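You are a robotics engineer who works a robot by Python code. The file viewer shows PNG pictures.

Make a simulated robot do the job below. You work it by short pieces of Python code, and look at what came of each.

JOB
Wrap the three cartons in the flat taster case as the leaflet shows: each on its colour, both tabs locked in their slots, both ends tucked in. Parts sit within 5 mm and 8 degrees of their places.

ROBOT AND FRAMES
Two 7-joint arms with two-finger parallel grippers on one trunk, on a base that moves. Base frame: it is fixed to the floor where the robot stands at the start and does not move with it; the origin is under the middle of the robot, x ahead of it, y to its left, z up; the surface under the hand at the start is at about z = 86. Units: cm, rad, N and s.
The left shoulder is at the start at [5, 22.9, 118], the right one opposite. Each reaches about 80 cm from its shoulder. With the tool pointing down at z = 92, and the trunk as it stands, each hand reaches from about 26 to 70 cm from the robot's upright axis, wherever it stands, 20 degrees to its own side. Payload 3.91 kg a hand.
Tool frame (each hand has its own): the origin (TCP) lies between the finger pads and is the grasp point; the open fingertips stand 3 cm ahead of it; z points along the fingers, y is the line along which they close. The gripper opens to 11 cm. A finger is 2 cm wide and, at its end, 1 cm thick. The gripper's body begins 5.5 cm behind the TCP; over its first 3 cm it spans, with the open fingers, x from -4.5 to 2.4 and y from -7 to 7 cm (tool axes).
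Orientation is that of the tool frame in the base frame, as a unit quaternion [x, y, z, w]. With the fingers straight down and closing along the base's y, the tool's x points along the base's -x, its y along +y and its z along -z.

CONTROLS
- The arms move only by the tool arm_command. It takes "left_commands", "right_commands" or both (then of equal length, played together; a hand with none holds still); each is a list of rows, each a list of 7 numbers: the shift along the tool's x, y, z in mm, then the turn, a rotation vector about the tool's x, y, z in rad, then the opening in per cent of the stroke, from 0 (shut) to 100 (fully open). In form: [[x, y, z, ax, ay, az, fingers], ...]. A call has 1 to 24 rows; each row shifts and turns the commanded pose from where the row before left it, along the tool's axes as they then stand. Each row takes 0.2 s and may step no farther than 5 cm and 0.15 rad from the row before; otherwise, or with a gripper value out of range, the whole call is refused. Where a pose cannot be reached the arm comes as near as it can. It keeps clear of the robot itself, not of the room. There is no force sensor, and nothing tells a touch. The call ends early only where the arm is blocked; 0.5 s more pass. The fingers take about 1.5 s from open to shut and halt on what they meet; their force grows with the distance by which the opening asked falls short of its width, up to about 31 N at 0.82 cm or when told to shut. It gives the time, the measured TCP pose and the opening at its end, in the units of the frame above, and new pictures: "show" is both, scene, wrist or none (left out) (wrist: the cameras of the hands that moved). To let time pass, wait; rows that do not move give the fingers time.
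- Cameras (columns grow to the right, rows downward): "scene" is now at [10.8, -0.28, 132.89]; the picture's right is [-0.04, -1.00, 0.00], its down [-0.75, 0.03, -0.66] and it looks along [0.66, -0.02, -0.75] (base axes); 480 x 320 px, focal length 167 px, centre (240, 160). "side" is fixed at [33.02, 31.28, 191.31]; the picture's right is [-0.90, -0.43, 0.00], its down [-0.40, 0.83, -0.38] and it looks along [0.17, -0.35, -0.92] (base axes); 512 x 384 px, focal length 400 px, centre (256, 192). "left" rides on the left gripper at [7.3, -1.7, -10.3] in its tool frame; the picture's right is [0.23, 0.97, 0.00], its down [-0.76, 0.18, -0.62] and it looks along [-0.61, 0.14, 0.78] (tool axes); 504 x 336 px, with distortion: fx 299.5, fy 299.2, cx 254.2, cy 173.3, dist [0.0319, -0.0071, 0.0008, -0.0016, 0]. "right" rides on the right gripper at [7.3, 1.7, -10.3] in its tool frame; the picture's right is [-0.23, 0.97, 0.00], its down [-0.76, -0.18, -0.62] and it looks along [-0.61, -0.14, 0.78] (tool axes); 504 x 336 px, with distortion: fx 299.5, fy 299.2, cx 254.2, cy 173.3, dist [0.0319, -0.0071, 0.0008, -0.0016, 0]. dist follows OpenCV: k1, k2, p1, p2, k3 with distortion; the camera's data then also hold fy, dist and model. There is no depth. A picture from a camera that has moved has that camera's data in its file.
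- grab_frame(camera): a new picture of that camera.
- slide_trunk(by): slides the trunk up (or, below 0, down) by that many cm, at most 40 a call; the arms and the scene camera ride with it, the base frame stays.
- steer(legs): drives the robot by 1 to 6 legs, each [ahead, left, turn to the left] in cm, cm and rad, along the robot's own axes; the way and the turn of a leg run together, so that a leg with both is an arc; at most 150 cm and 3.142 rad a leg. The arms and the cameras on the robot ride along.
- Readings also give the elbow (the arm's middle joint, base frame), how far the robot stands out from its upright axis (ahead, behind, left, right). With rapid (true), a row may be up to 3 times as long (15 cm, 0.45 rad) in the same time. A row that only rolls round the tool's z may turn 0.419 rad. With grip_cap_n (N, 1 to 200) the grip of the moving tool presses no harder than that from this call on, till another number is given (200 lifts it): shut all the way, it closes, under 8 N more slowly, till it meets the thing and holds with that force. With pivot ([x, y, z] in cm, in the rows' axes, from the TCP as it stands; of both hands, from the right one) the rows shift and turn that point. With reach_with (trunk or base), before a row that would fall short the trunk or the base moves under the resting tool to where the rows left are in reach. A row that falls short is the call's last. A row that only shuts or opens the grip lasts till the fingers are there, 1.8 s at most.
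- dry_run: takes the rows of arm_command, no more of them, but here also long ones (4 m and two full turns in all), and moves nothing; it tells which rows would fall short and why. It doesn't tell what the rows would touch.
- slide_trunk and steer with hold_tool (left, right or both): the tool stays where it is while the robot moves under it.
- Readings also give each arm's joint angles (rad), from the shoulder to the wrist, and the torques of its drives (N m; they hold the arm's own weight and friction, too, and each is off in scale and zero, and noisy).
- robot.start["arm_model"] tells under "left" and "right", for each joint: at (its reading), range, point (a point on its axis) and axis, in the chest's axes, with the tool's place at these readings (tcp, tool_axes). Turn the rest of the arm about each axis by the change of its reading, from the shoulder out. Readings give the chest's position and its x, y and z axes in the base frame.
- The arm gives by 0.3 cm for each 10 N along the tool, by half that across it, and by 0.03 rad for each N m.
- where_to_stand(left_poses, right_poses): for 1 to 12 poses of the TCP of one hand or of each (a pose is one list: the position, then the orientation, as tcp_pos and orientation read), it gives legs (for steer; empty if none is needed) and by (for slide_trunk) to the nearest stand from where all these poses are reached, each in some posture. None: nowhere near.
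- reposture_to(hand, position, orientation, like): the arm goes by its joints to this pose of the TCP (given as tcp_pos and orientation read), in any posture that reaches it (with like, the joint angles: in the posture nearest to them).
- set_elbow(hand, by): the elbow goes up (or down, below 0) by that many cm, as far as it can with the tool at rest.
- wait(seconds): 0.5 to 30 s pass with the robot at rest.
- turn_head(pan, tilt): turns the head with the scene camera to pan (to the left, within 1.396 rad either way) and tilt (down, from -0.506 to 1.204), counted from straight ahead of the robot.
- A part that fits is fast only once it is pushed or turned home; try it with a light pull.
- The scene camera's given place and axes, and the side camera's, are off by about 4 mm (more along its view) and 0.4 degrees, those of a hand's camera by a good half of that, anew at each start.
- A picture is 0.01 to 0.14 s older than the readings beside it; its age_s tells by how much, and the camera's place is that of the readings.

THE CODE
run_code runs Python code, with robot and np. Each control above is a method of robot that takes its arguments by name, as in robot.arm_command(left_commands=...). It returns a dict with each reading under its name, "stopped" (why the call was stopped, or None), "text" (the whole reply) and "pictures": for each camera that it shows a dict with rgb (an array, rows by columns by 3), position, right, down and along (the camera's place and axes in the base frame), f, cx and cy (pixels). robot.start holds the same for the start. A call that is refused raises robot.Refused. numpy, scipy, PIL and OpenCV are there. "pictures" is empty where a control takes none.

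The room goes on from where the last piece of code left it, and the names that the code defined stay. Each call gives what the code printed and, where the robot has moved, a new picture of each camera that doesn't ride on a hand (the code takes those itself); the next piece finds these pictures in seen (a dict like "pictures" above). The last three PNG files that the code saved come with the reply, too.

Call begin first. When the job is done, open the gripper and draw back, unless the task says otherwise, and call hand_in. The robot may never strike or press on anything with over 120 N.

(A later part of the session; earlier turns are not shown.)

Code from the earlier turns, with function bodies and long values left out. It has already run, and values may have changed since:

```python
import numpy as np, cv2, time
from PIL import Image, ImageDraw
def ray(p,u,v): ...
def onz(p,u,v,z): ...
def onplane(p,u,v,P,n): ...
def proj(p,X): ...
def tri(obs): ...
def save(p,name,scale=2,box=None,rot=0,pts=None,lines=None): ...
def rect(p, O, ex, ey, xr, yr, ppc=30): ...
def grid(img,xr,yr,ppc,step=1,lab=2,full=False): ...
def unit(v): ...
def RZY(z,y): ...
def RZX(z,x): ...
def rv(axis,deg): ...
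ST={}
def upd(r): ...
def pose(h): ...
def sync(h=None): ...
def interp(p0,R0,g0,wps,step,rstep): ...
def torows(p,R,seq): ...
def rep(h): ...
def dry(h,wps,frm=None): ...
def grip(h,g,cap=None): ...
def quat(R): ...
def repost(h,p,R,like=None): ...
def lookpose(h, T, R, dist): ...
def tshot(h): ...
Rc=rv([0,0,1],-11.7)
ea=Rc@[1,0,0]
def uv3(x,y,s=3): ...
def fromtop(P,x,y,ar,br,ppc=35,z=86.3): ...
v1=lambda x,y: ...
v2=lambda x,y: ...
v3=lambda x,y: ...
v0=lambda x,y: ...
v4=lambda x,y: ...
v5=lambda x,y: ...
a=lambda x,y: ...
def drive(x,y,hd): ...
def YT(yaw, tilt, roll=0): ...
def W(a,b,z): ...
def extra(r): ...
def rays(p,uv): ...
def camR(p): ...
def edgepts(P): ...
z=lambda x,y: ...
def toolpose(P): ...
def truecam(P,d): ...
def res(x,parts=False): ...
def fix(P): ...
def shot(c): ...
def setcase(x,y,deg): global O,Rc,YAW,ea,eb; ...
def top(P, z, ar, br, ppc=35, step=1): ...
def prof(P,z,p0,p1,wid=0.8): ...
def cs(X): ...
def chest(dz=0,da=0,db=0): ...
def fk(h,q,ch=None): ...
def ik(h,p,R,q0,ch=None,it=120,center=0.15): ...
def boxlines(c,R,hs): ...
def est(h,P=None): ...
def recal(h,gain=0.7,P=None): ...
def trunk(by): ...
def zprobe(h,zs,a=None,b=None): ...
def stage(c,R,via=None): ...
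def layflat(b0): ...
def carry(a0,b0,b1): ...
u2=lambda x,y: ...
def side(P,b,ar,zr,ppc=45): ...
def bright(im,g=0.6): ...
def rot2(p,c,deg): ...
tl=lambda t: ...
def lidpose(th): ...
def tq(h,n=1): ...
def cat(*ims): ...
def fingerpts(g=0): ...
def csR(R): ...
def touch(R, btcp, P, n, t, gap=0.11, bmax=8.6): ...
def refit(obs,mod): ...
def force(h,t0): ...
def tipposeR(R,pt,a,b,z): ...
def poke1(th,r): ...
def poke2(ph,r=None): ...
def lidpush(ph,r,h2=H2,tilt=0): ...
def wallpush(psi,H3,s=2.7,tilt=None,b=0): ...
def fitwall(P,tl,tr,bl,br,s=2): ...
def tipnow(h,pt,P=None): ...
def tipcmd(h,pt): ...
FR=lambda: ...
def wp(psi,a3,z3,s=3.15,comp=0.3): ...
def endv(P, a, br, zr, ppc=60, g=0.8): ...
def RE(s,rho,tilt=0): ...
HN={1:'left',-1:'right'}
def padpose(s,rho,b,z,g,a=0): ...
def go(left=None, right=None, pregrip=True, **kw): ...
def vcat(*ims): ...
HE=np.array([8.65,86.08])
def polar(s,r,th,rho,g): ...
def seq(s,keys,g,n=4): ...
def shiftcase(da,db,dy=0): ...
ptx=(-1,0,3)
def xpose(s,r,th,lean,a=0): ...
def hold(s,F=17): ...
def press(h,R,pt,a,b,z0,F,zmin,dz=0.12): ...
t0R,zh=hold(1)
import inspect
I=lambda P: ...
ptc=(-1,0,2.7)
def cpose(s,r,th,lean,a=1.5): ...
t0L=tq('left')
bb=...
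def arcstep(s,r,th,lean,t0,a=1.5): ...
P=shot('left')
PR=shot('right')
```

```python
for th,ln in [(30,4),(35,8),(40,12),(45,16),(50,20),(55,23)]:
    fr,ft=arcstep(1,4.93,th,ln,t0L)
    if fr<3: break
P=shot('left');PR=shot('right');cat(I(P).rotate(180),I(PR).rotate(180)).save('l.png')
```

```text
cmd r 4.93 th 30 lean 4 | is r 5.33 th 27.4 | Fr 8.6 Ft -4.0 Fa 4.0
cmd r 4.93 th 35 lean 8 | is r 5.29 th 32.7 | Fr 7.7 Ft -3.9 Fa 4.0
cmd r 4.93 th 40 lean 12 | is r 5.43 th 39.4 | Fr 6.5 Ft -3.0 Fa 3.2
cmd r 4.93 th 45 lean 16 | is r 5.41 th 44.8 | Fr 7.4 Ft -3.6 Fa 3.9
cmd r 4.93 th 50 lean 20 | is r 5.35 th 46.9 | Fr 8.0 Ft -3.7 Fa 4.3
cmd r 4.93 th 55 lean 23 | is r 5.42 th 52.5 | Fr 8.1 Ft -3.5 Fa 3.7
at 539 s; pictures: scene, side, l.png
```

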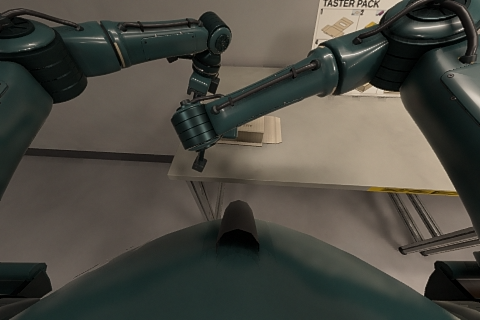

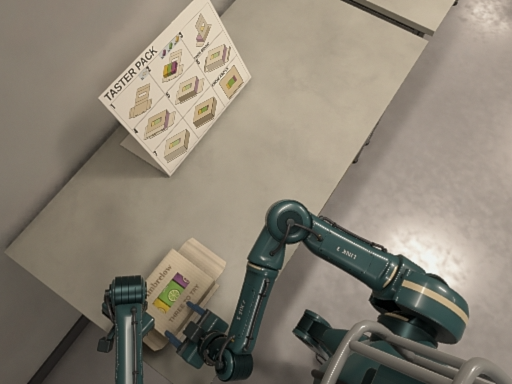

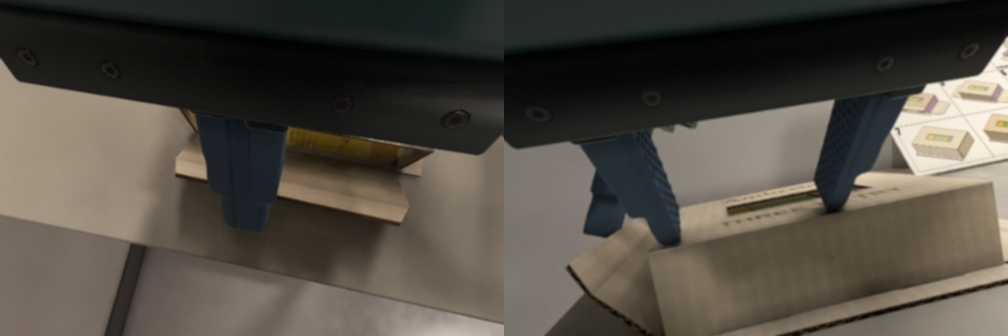

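```python
for th,ln in [(59,24),(63,25)]:
    fr,ft=arcstep(1,4.93,th,ln,t0L)
for r,th,ln in [(4.98,55,22),(5.05,48,18),(5.15,42,14),(5.3,38,12),(5.6,35,10),(6.3,30,8)]:
    arcstep(1,r,th,ln,t0L)
go(left=[cpose(1,8.5,35,0)])
P=shot('left');PR=shot('right');cat(I(P).rotate(180),I(PR).rotate(180)).save('l.png')
endv(PR,-6.5,(7,15),(86,92),80).save('e.png')
```

```text
cmd r 4.93 th 59 lean 24 | is r 5.51 th 56.3 | Fr 10.4 Ft -3.6 Fa 4.2
cmd r 4.93 th 63 lean 25 | is r 5.57 th 61.5 | Fr 10.6 Ft -2.1 Fa 3.7
cmd r 4.98 th 55 lean 22 | is r 5.48 th 53.8 | Fr 9.1 Ft -2.6 Fa 4.9
cmd r 5.05 th 48 lean 18 | is r 5.44 th 48.3 | Fr 5.9 Ft -1.3 Fa 3.5
cmd r 5.15 th 42 lean 14 | is r 5.34 th 41.8 | Fr 5.6 Ft -1.5 Fa 3.7
cmd r 5.30 th 38 lean 12 | is r 5.41 th 37.9 | Fr 1.9 Ft -0.4 Fa 1.4
cmd r 5.60 th 35 lean 10 | is r 5.38 th 36.2 | Fr 0.0 Ft 0.5 Fa -0.2
cmd r 6.30 th 30 lean 8 | is r 6.17 th 29.9 | Fr -0.9 Ft -0.9 Fa 0.2
  left tcp [63.25 43.39 93.66] err [-0.012 -0.086  0.005] rot err deg [ 0.1  0.1 -0.3] gap 0.01 q [ 1.69  0.51 -1.61  1.23  1.66 -1.62 -0.94]
at 546 s; pictures: scene, side, l.png, e.png
```

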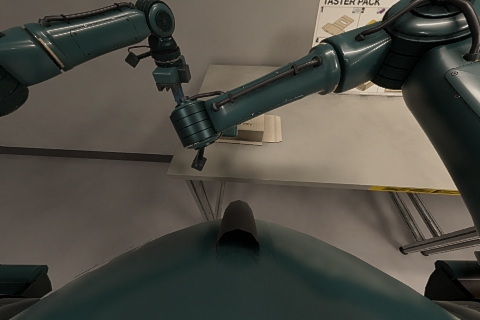

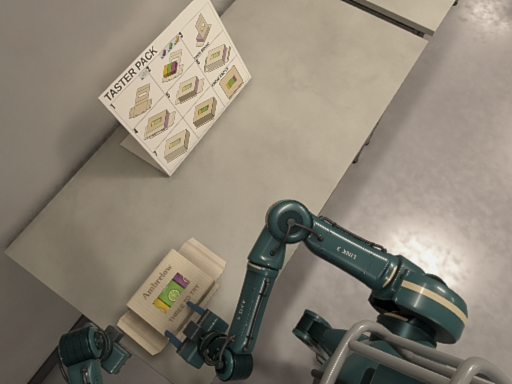

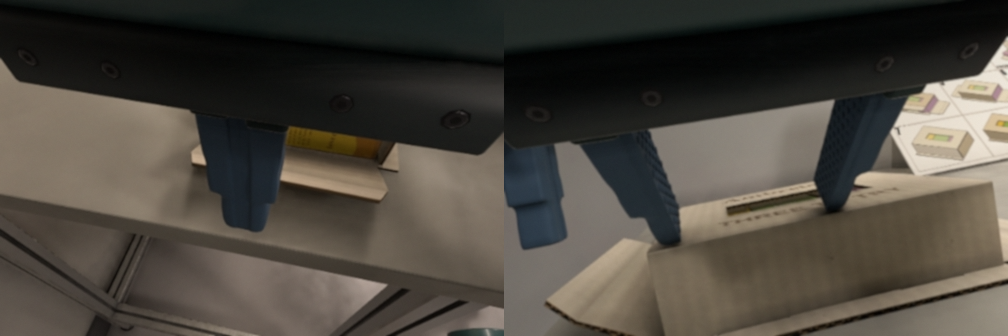

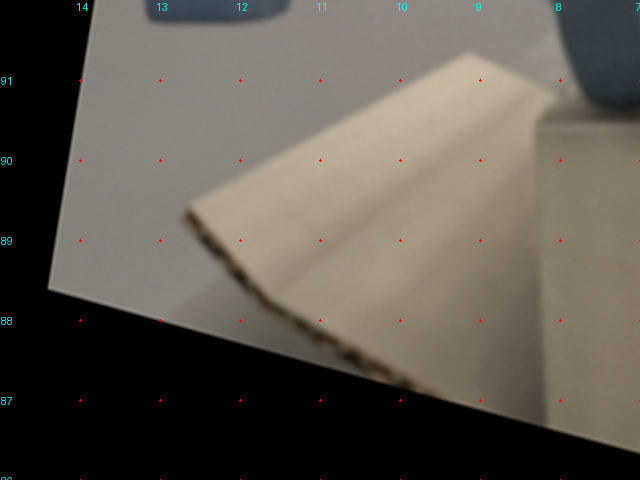

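```python
def unhold(s):
    h=HN[-s];R=YT(0,50)
    go(**{h:[tipposeR(R,(1,0,3),-6.3,s*3,90.6)]},step=0.4,tol=1.3,quiet=True)
    go(**{h:[tipposeR(R,(1,0,3),-7.5,s*3,93)]},step=1.2)
unhold(1)
go(left=[(W(0,19,97),YT(-90,0))],right=[(W(-15,6,95),YT(15,52),100),(W(-15,8,91.5),YT(20,55),100)])
recal('right',0.5)
PR=shot('right');save(PR,'r.png',2,rot=180)
endv(PR,-6.5,(6,16),(85,92),80).save('e.png')
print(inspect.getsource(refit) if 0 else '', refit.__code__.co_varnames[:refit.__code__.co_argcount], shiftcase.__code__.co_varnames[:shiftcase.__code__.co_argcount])
```

```text
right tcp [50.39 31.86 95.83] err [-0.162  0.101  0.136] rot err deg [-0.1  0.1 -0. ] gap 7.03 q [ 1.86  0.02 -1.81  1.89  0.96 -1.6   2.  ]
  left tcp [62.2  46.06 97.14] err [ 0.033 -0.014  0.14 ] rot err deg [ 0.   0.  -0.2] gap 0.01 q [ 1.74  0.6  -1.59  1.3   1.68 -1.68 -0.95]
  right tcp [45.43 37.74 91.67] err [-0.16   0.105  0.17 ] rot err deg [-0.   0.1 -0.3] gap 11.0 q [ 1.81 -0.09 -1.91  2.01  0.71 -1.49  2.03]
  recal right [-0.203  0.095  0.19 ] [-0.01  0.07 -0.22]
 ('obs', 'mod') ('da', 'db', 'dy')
at 551 s; pictures: scene, side, r.png, e.png
```

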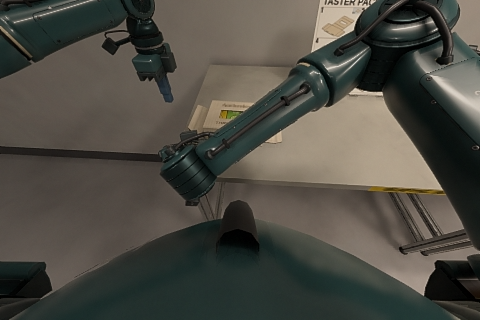

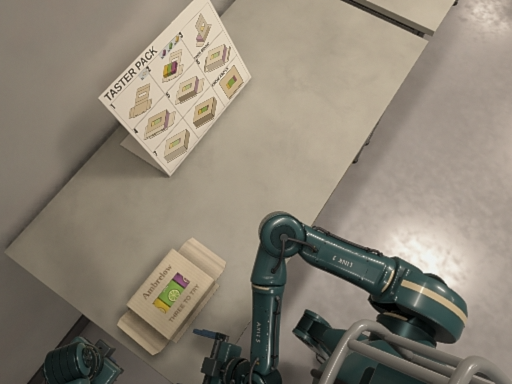

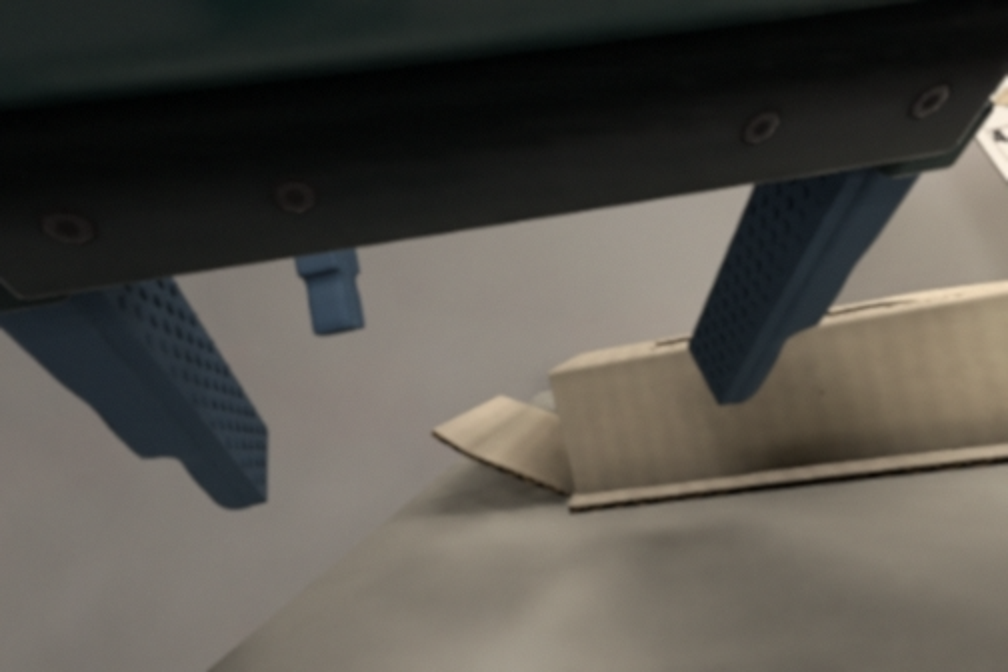

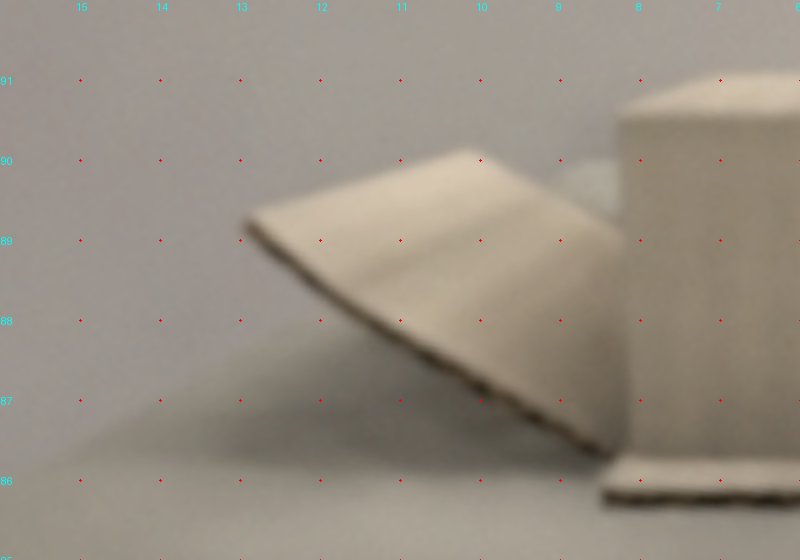

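```python
go(left=[(W(0,12,100),YT(-90,0),100)])
P1=shot('left')
go(left=[(W(0,3,101),YT(-90,0),100)])
P2=shot('left')
top(P1,90.58,(-9,9),(-10,15),40).save('t1.png');top(P2,90.58,(-9,9),(-10,15),40).save('t2.png')
cat(I(P1),I(P2)).save('l.png')
```

```text
left tcp [ 61.01  39.08 100.1 ] err [-0.029 -0.085  0.1  ] rot err deg [ 0.1 -0.1 -0.2] gap 10.95 q [ 1.78  0.44 -1.56  1.25  1.72 -1.73 -0.82]
  left tcp [ 59.62  30.22 100.99] err [ 0.032 -0.063 -0.01 ] rot err deg [ 0.1 -0.1 -0.2] gap 10.95 q [ 1.79  0.21 -1.55  1.13  1.74 -1.73 -0.71]
at 555 s; pictures: scene, side, t1.png, t2.png, l.png
```

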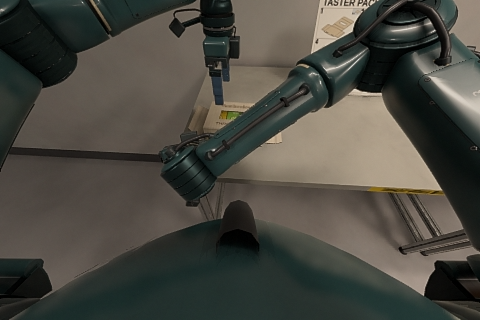

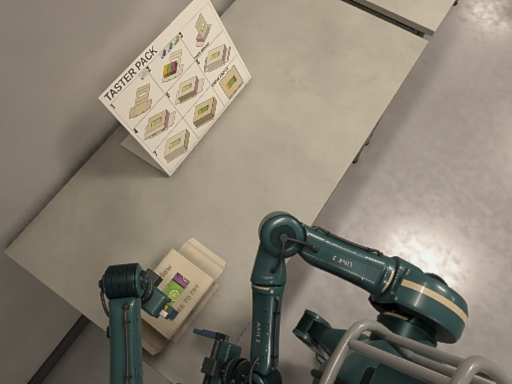

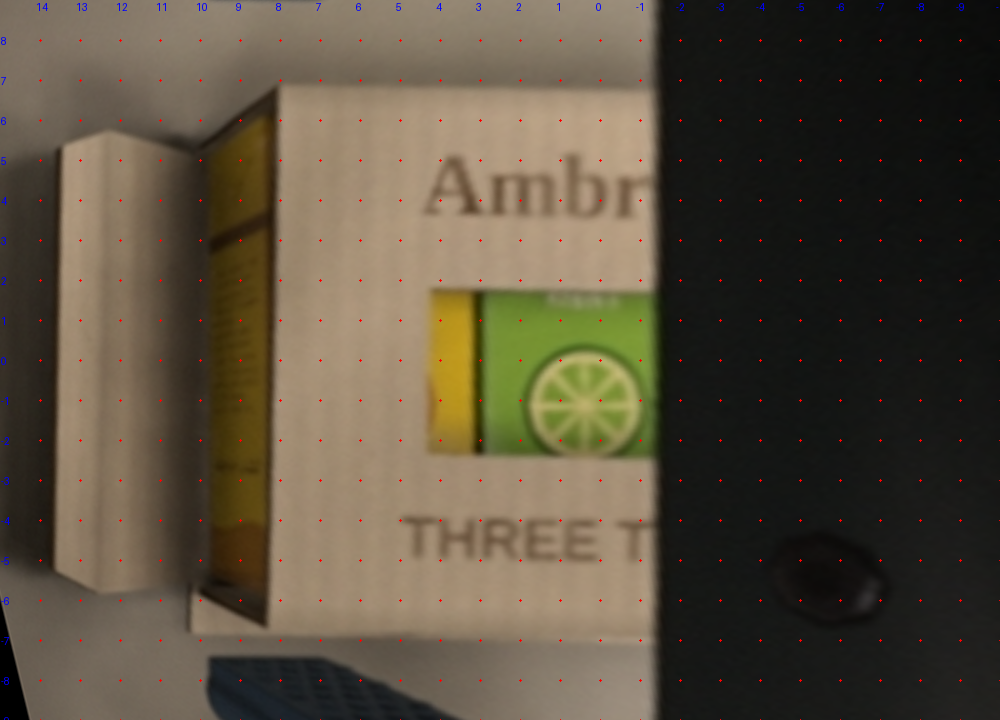

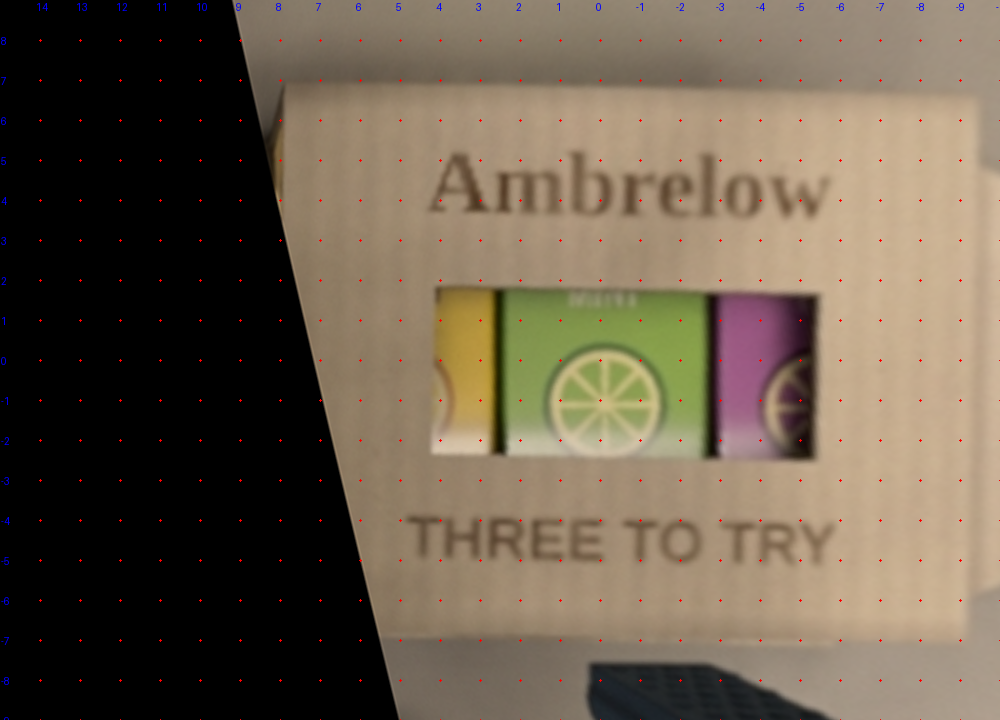

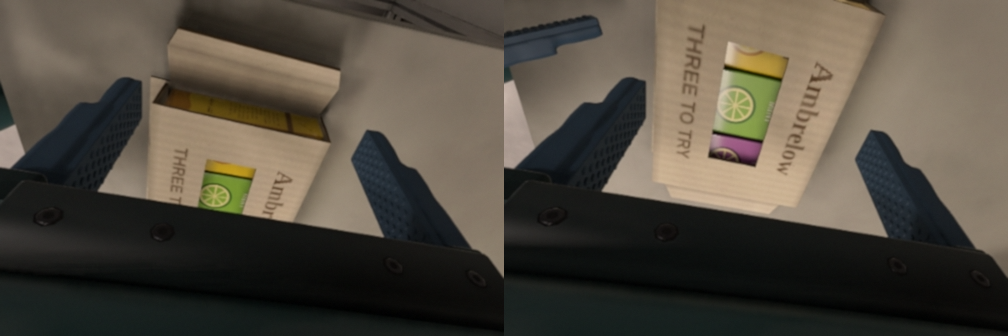

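```python
shiftcase(0,-0.42,-1.15)
PR=shot('right')
def prof(P,s=1,a=-6.5,name=None,al=None,be=None,ppc=80):
    br=(6,16) if s>0 else (-16,-6);zr=(85,93)
    im=endv(P,a,br,zr,ppc);d=ImageDraw.Draw(im)
    px=lambda b,z:((br[1]-s*b)*ppc,(zr[1]-z)*ppc)
    if al is not None:
        A=np.radians(al);G=np.radians(al+be);C=(HE[0]+4.05*np.cos(A),HE[1]+4.05*np.sin(A));T=(C[0]+1.7*np.cos(G),C[1]+1.7*np.sin(G))
        d.line([px(*HE),px(*C),px(*T)],fill=(0,255,0))
    d.line([px(8.58,86.2),px(8.58,90.58),px(6,90.58)],fill=(255,255,0))
    if name: im.save(name)
    return im
prof(PR,1,-6.5,'e.png',33,7)
# pinch pose: tuck direction gam, tips d from the crease, wall angle al
def pinch(s,al,gam,d,a=0,off=0):
    A=np.radians(al);G=np.radians(gam)
    C=np.array([HE[0]+4.05*np.cos(A),HE[1]+4.05*np.sin(A)]);X=C+d*np.array([np.cos(G),np.sin(G)])+off*np.array([-np.sin(G),np.cos(G)])
    return tipposeR(RE(s,90-gam),(0,0,3),a,s*X[0],X[1])
w=[(W(0,16,100),RE(1,10)),pinch(1,33,48,5)]
print(dry('left',w+[pinch(1,33,48,0.5),pinch(1,20,80,0.5),pinch(1,5,115,0.5)]))
print(RE(1,0).T@ea, RE(1,40)[:,2]@Rc)
```

```text
every row is in reach
{'stopped': None, 'text': 'every row is in reach', 'every row is in reach': '', 'pictures': {}}
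[-1. -0.  0.] [ 0.    -0.643 -0.766]
at 555 s; pictures: scene, side, e.png
```

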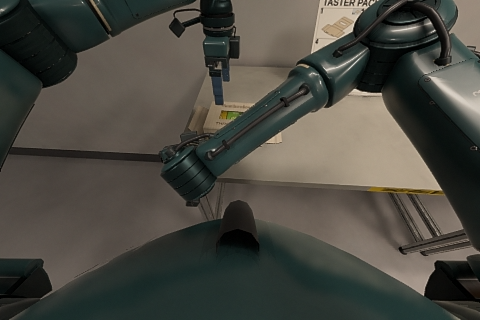

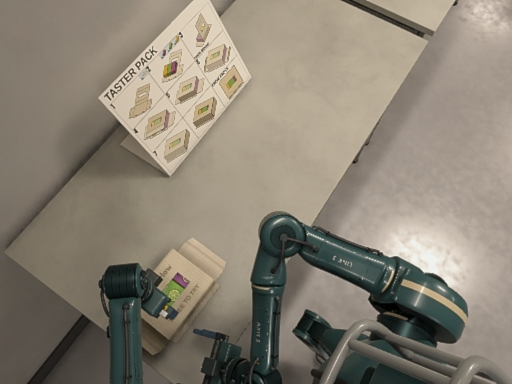

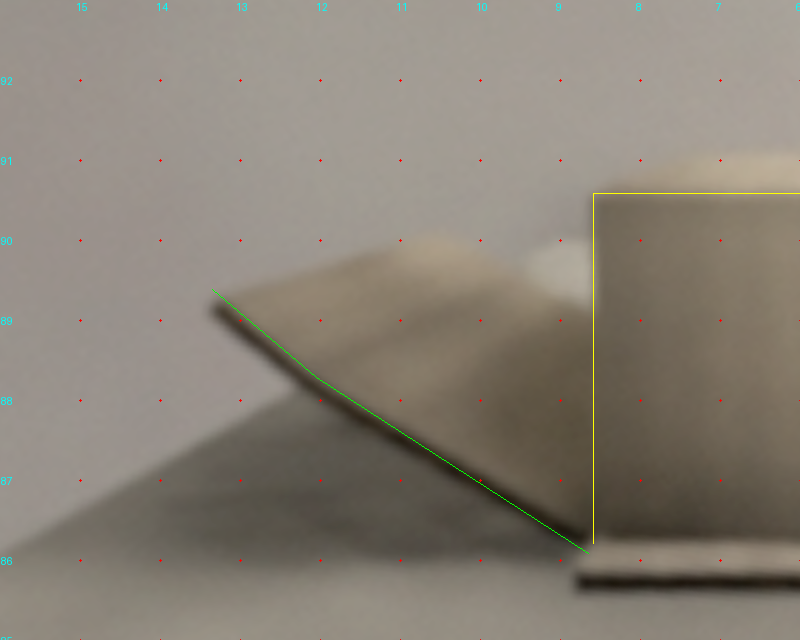

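```python
go(left=[(W(0,16,100),RE(1,10),14),pinch(1,31,42,4)+(14,)]);recal('left',0.7)
go(left=[pinch(1,31,42,2.4)],step=0.8);recal('left',0.7)
go(left=[pinch(1,31,42,2.3)],step=0.8)
PR=shot('right');PL=shot('left');prof(PR,1,-1,'e.png',31,8);save(PL,'l.png',2)
```

```text
left tcp [62.19 43.93 92.7 ] err [ 0.018 -0.015 -0.15 ] rot err deg [-0.1  0.3  0.1] gap 1.52 q [ 1.4   0.76 -1.37  1.18  2.24 -1.37  0.24]
  recal left [ 0.092  0.033 -0.121] [-0.06  0.2   0.08]
  left tcp [61.89 42.89 91.89] err [-0.066  0.114  0.111] rot err deg [-0.1  0.3  0.1] gap 1.52 q [ 1.39  0.75 -1.37  1.2   2.22 -1.34  0.25]
  recal left [-0.104  0.045  0.098] [-0.04  0.24  0.05]
  left tcp [62.09 42.52 91.69] err [ 0.147 -0.183 -0.022] rot err deg [-0.2 -0.3  0. ] gap 1.52 q [ 1.38  0.75 -1.37  1.21  2.22 -1.33  0.25]
at 564 s; pictures: scene, side, e.png, l.png
```

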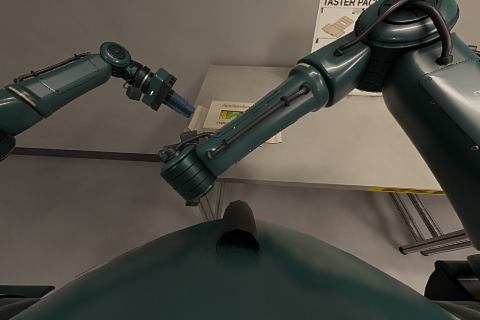

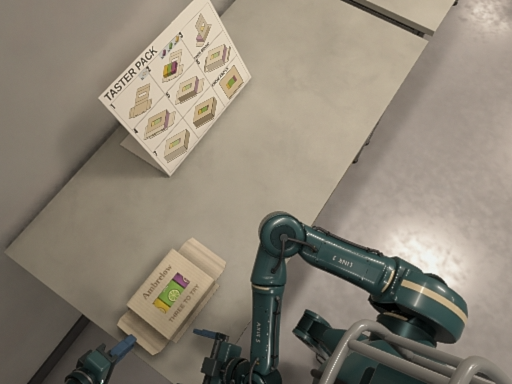

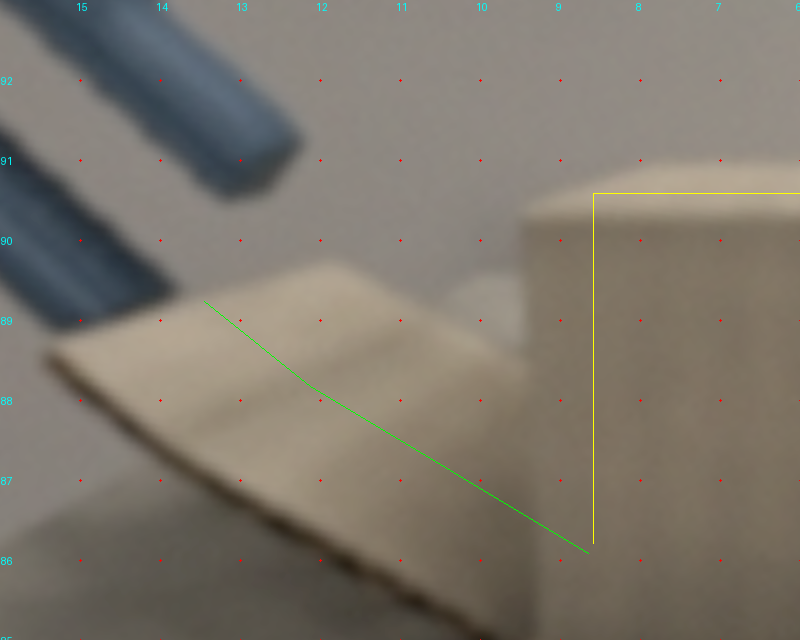

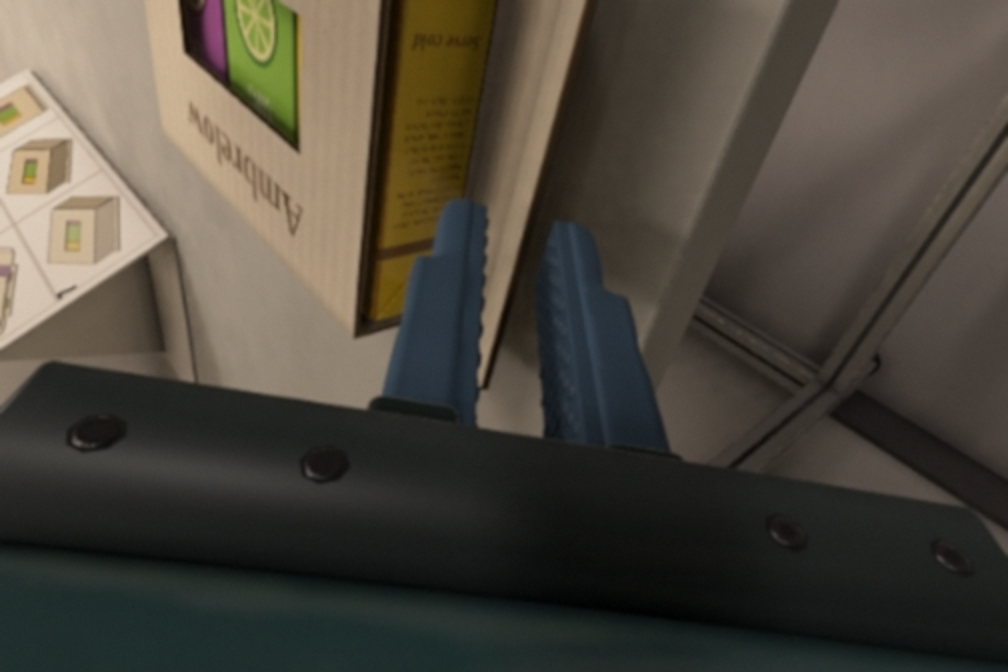

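```python
go(left=[pinch(1,31,42,0.5)],step=0.6)
PR=shot('right');PL=shot('left');im1=prof(PR,1,-1,None,31,8,ppc=50);print(tipnow('left',(0,0,3)))
t0L=tq('left')
grip('left',0,200);print(ST['left_finger_gap'],force('left',t0L))
PR=shot('right');PL2=shot('left');cat(im1,prof(PR,1,-1,None,31,8,ppc=50)).save('e.png');cat(I(PL),I(PL2)).save('l.png')
```

```text
left tcp [61.71 41.34 90.53] err [ 0.009 -0.047  0.022] rot err deg [-0.2 -0.3  0. ] gap 1.52 q [ 1.39  0.73 -1.42  1.22  2.24 -1.27  0.25]
[ 0.104 12.462 88.435]
  left tcp [61.71 41.3  90.58] err [ 0.009 -0.087  0.072] rot err deg [-0.3 -0.3  0. ] gap 0.19 q [ 1.39  0.73 -1.42  1.22  2.24 -1.27  0.25]
0.19 [-0.042 -0.641  1.315]
at 566 s; pictures: scene, side, e.png, l.png
```

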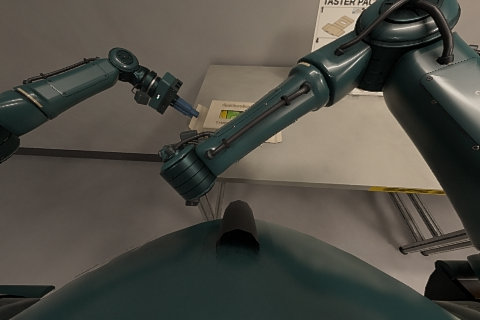

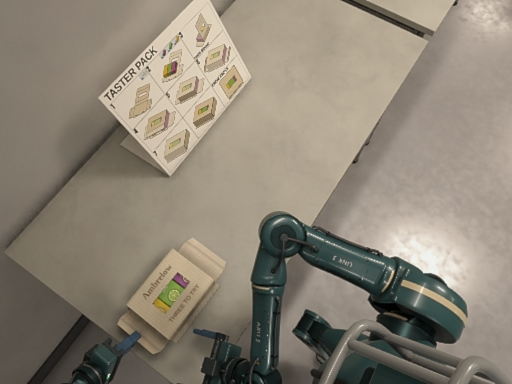

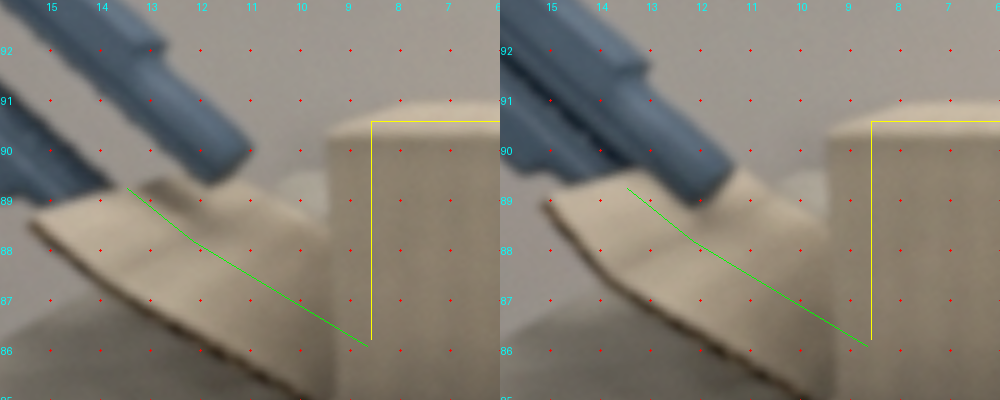

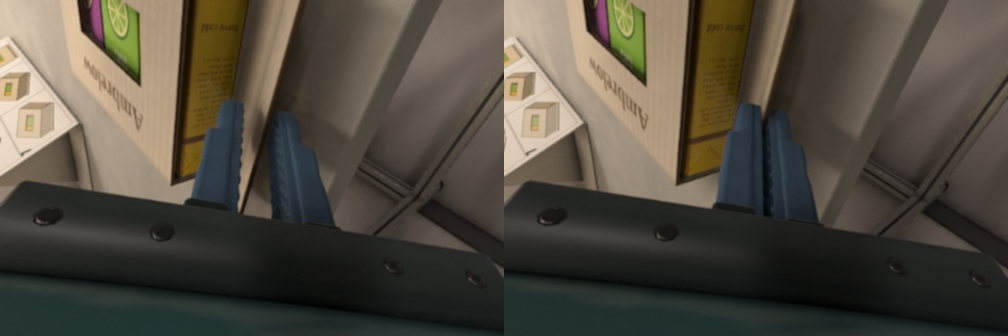

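```python
def bend(s,keys,t0,d=0.5,ims=None,obs=None):
    h=HN[s]
    for al,gam in keys:
        go(**{h:[pinch(s,al,gam,d)]},step=0.4,rstep=0.07,quiet=True,tol=1.3)
        print(al,gam,'F',force(h,t0),'gap',ST[h+'_finger_gap'],'tip',tipnow(h,(0,0,3)),'cmd',tipcmd(h,(0,0,3)))
        if ims is not None: ims.append(prof(shot(HN[-s]),s,-6.5,None,al,gam-al,ppc=50))
ims=[]
bend(1,[(29,49),(27,56)],t0L);bend(1,[(24,63)],t0L,ims=ims);bend(1,[(21,70),(17,78)],t0L);bend(1,[(14,85)],t0L,ims=ims)
cat(*ims).save('e.png');save(shot('left'),'l.png',2)
```

```text
29 49 F [-0.458 -1.658  3.08 ] gap 0.19 tip [ 0.139 12.387 88.439] cmd [ 0.    12.52  88.421]
27 56 F [-1.219 -3.514  2.647] gap 0.19 tip [-0.003 12.519 88.377] cmd [ 0.    12.538 88.333]
24 63 F [-1.457 -3.12   3.31 ] gap 0.19 tip [ 0.073 12.507 88.331] cmd [-0.    12.577 88.173]
21 70 F [-2.03  -2.348  3.271] gap 0.19 tip [ 0.126 12.471 88.032] cmd [-0.    12.602 88.001]
17 78 F [-1.266 -2.681  2.841] gap 0.19 tip [ 0.072 12.464 87.834] cmd [-0.    12.627 87.753]
14 85 F [-2.767 -3.661  2.008] gap 0.19 tip [ 0.109 12.568 87.662] cmd [ 0.    12.623 87.558]
at 570 s; pictures: scene, side, e.png, l.png
```

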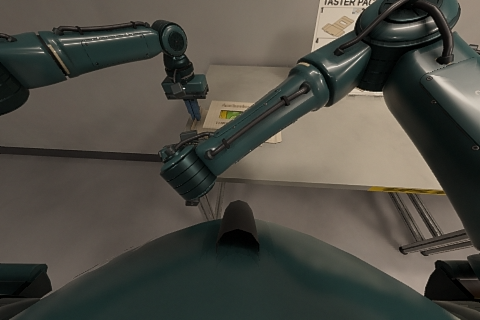

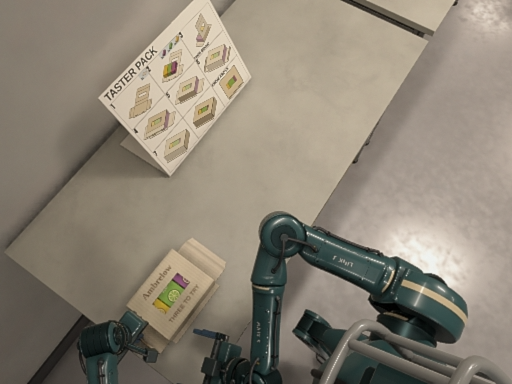

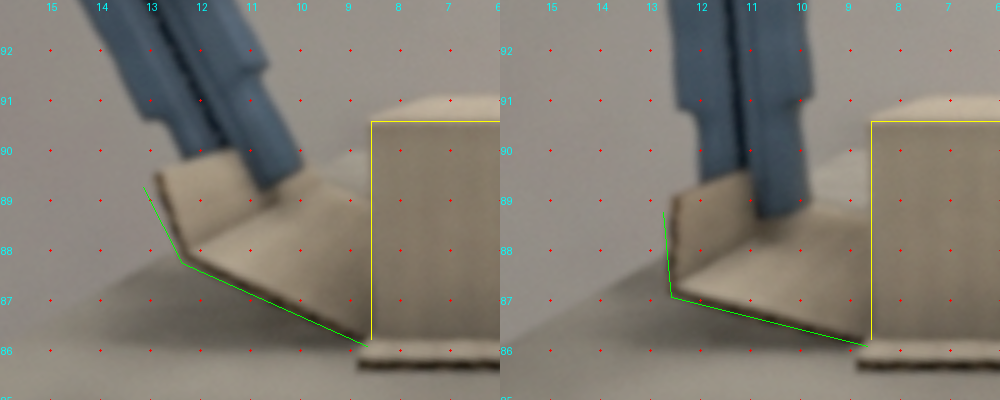

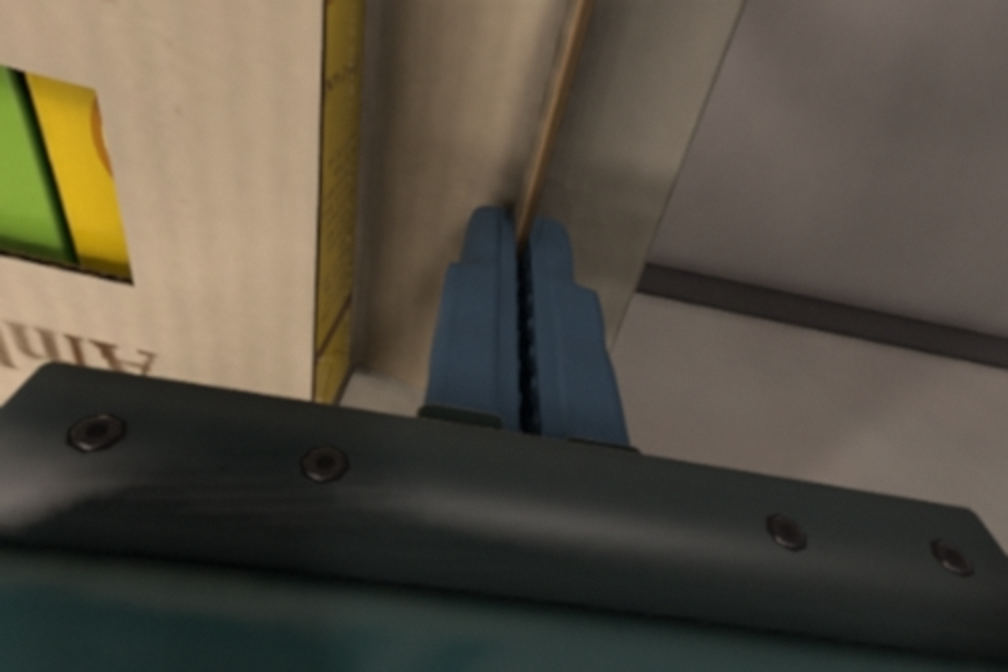

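```python
ims=[]
bend(1,[(11,92),(8,98)],t0L);bend(1,[(5,104)],t0L,ims=ims);bend(1,[(3,110)],t0L,ims=ims)
cat(*ims).save('e.png');save(shot('left'),'l.png',2)
```

```text
11 92 F [-3.745 -2.388  2.196] gap 0.19 tip [ 0.099 12.594 87.449] cmd [-0.    12.608 87.352]
8 98 F [-3.624 -2.32   2.925] gap 0.19 tip [ 0.088 12.518 87.222] cmd [-0.    12.591 87.139]
5 104 F [-2.822 -2.395  1.806] gap 0.19 tip [ 0.068 12.466 87.05 ] cmd [-0.    12.564 86.918]
3 110 F [-2.208 -1.876  1.434] gap 0.19 tip [ 0.113 12.384 86.843] cmd [-0.    12.523 86.762]
at 574 s; pictures: scene, side, e.png, l.png
```

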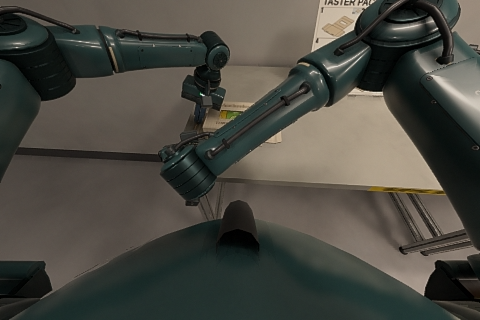

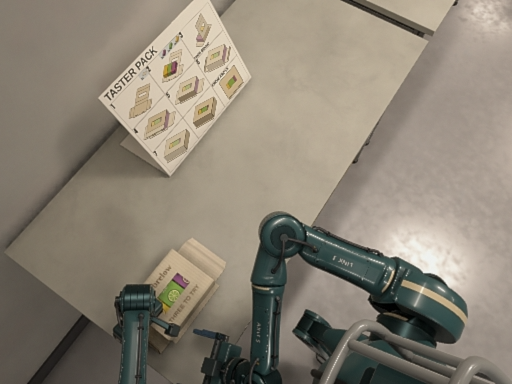

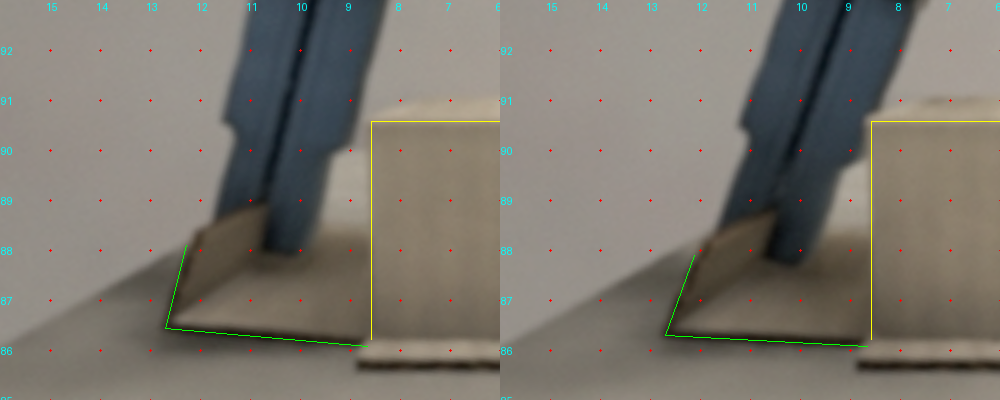

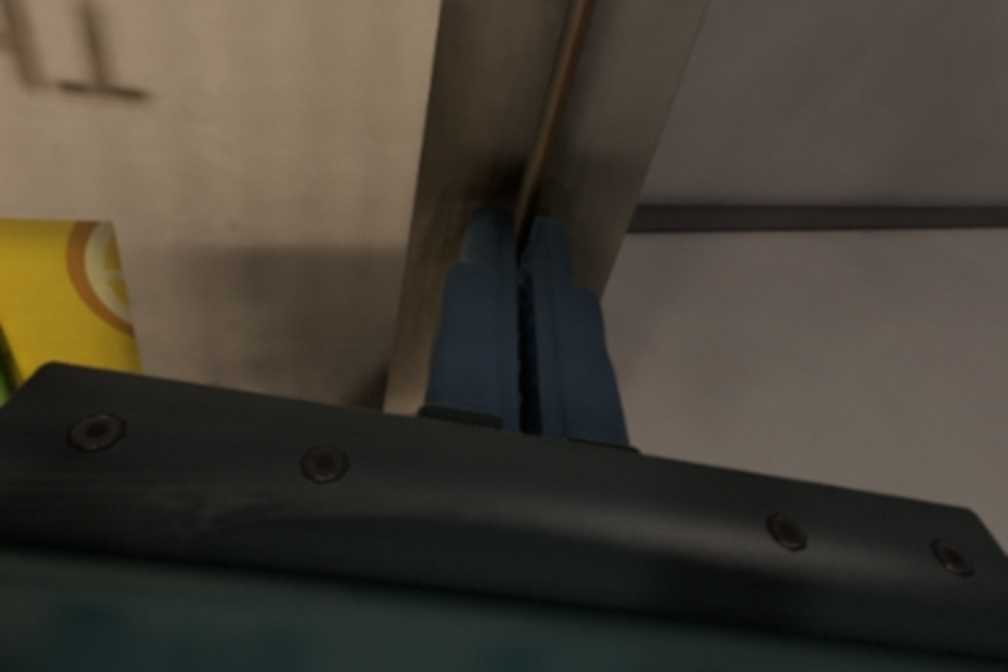

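```python
ims=[]
bend(1,[(1,115)],t0L);PR=shot('right');ims+=[prof(PR,1,-6.5,None,1,114,ppc=50),prof(PR,1,-1,None,1,114,ppc=50)]
bend(1,[(5,110),(10,106),(15,103)],t0L)
grip('left',14)
go(left=[pinch(1,15,103,3.5)],step=0.8)
PR=shot('right');cat(*ims).save('e.png');prof(PR,1,-6.5,'e2.png',20,88)
```

```text
1 115 F [-2.9   -1.857  2.42 ] gap 0.18 tip [ 0.082 12.423 86.798] cmd [-0.    12.488 86.604]
5 110 F [-2.135 -2.858  0.56 ] gap 0.19 tip [-0.019 12.467 86.883] cmd [-0.    12.514 86.903]
10 106 F [-2.625 -1.052 -0.322] gap 0.19 tip [ 0.035 12.431 87.211] cmd [ 0.    12.501 87.264]
15 103 F [-2.403 -1.754  0.082] gap 0.19 tip [ 0.112 12.342 87.484] cmd [ 0.    12.45  87.615]
  left tcp [61.23 38.41 90.45] err [ 0.063 -0.078 -0.089] rot err deg [-0.3 -0.3  0.1] gap 1.57 q [ 1.74  0.33 -1.82  1.28  1.63 -1.59  0.82]
  left tcp [60.96 37.63 93.52] err [-0.085 -0.194  0.058] rot err deg [-0.2 -0.4  0.1] gap 1.57 q [ 1.79  0.31 -1.81  1.26  1.67 -1.63  0.82]
at 578 s; pictures: scene, side, e.png, e2.png
```

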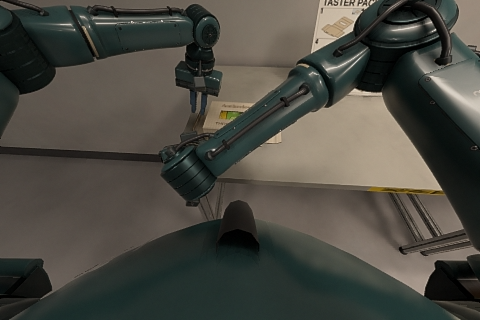

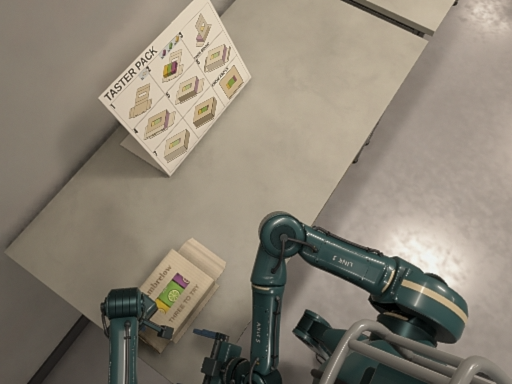

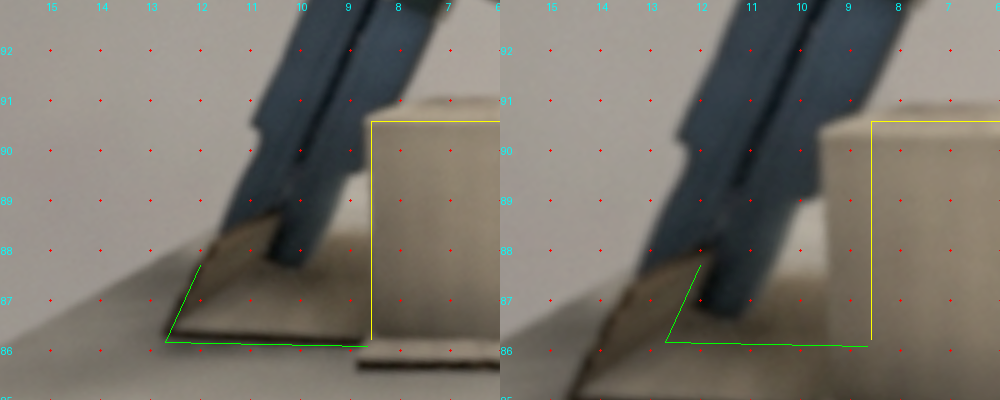

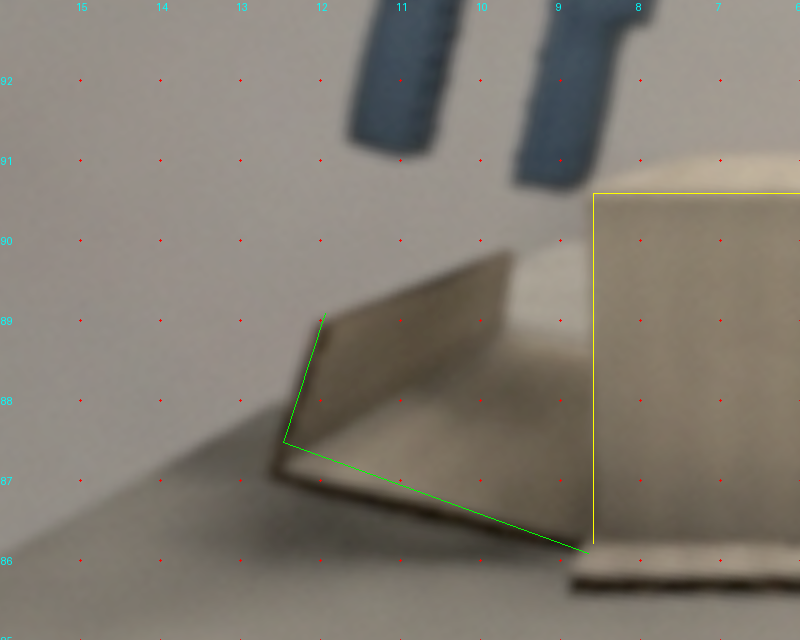

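```python
def reproj(P,a0,b,z,a1):
    c=cs(np.array(P['position']));X=np.array([a0,b,z]);return (c+(X-c)*(a1-c[0])/(a0-c[0]))[1:]
print(cs(np.array(PR['position'])),reproj(PR,-6.5,11.98,88.97,-5.85),reproj(PR,-6.5,9.62,89.88,5.85))
wl=[(W(0,14,100),RE(1,0)),(W(-4,16,103),YT(0,15))]
wr=[(W(-15,2,97),YT(15,45)),(W(-10,-12,101),YT(40,30)),(W(0,-18,98),YT(90,0)),tipposeR(YT(90,0),ptx,1.5,-15,86),cpose(-1,4.93,63,25)]
print(dry('right',wr)['text'])
wl2=wl+[(W(-10,8,101),YT(-10,35)),(W(-14,-5,96),YT(-8,50)),tipposeR(YT(0,50),(1,0,3),-6.3,-3,89.6)]
print(dry('left',wl2)['text'])
print(ST['left_joint angles'],ST['right_joint angles'])
for h in('left','right'): print(h,[j['range'] for j in robot.start['arm_model'][h]['joints']] if 'joints' in robot.start['arm_model'][h] else robot.start['arm_model'][h].keys())
```

```text
[-27.713   5.194  91.575] [12.188 88.89 ] [12.197 88.893]
every row is in reach
every row is in reach
left hand would fall short: row 4, 5 (row 4: the arm would meet the other arm; short by 12.2 cm and 0.227 rad; the last pose is in reach with the trunk moved by 15.0 cm; with reach_with the robot looks for a place from which the rows are in reach)
left hand would fall short: row 4, 5 (row 4: the arm would meet the other arm; short by 12.2 cm and 0.227 rad; the last pose is in reach with the trunk moved by 15.0 cm; with reach_with the robot looks for a place from which the rows are in reach)
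[1.792, 0.312, -1.813, 1.264, 1.667, -1.632, 0.817] [1.81, -0.087, -1.915, 2.012, 0.709, -1.485, 2.035]
left dict_keys(['at', 'range', 'point', 'axis', 'slides', 'tcp', 'tool_axes'])
right dict_keys(['at', 'range', 'point', 'axis', 'slides', 'tcp', 'tool_axes'])
at 578 s; pictures: scene, side
```

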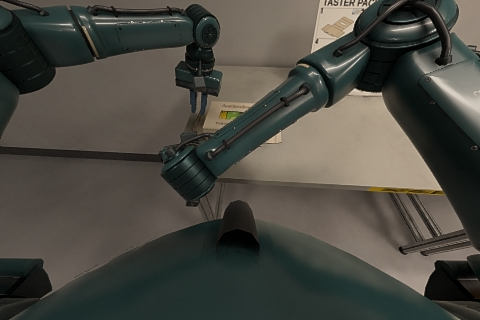

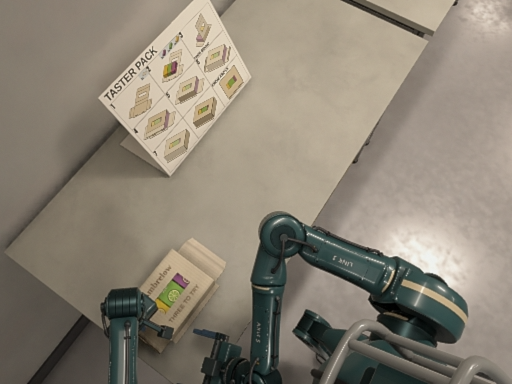

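```python
go(left=[(W(0,14,100),RE(1,0)),(W(-2,18,102),YT(0,5))])
go(right=[(W(-15,2,97),YT(15,45)),(W(-10,-12,101),YT(40,30)),(W(0,-12,100),YT(90,0))])
recal('right',0.6)
P1=shot('right');top(P1,90.58,(-9,9),(-16,4),40).save('t1.png');top(P1,86.25,(-9,9),(-16,4),40).save('t2.png')
```

```text
left tcp [ 60.38  44.92 102.04] err [ 0.053 -0.052  0.04 ] rot err deg [ 0.1 -0.3 -0.1] gap 1.57 q [ 1.9   0.63 -1.67  1.43  1.76 -1.63  0.69]
  right tcp [ 56.87  15.21 100.19] err [0.005 0.104 0.19 ] rot err deg [-0.2  0.   0.3] gap 11.0 q [ 1.87  0.4  -1.69  1.33  1.84 -1.64 -0.55]
  recal right [0.049 0.084 0.08 ] [-0.14  0.06  0.35]
at 584 s; pictures: scene, side, t1.png, t2.png
```

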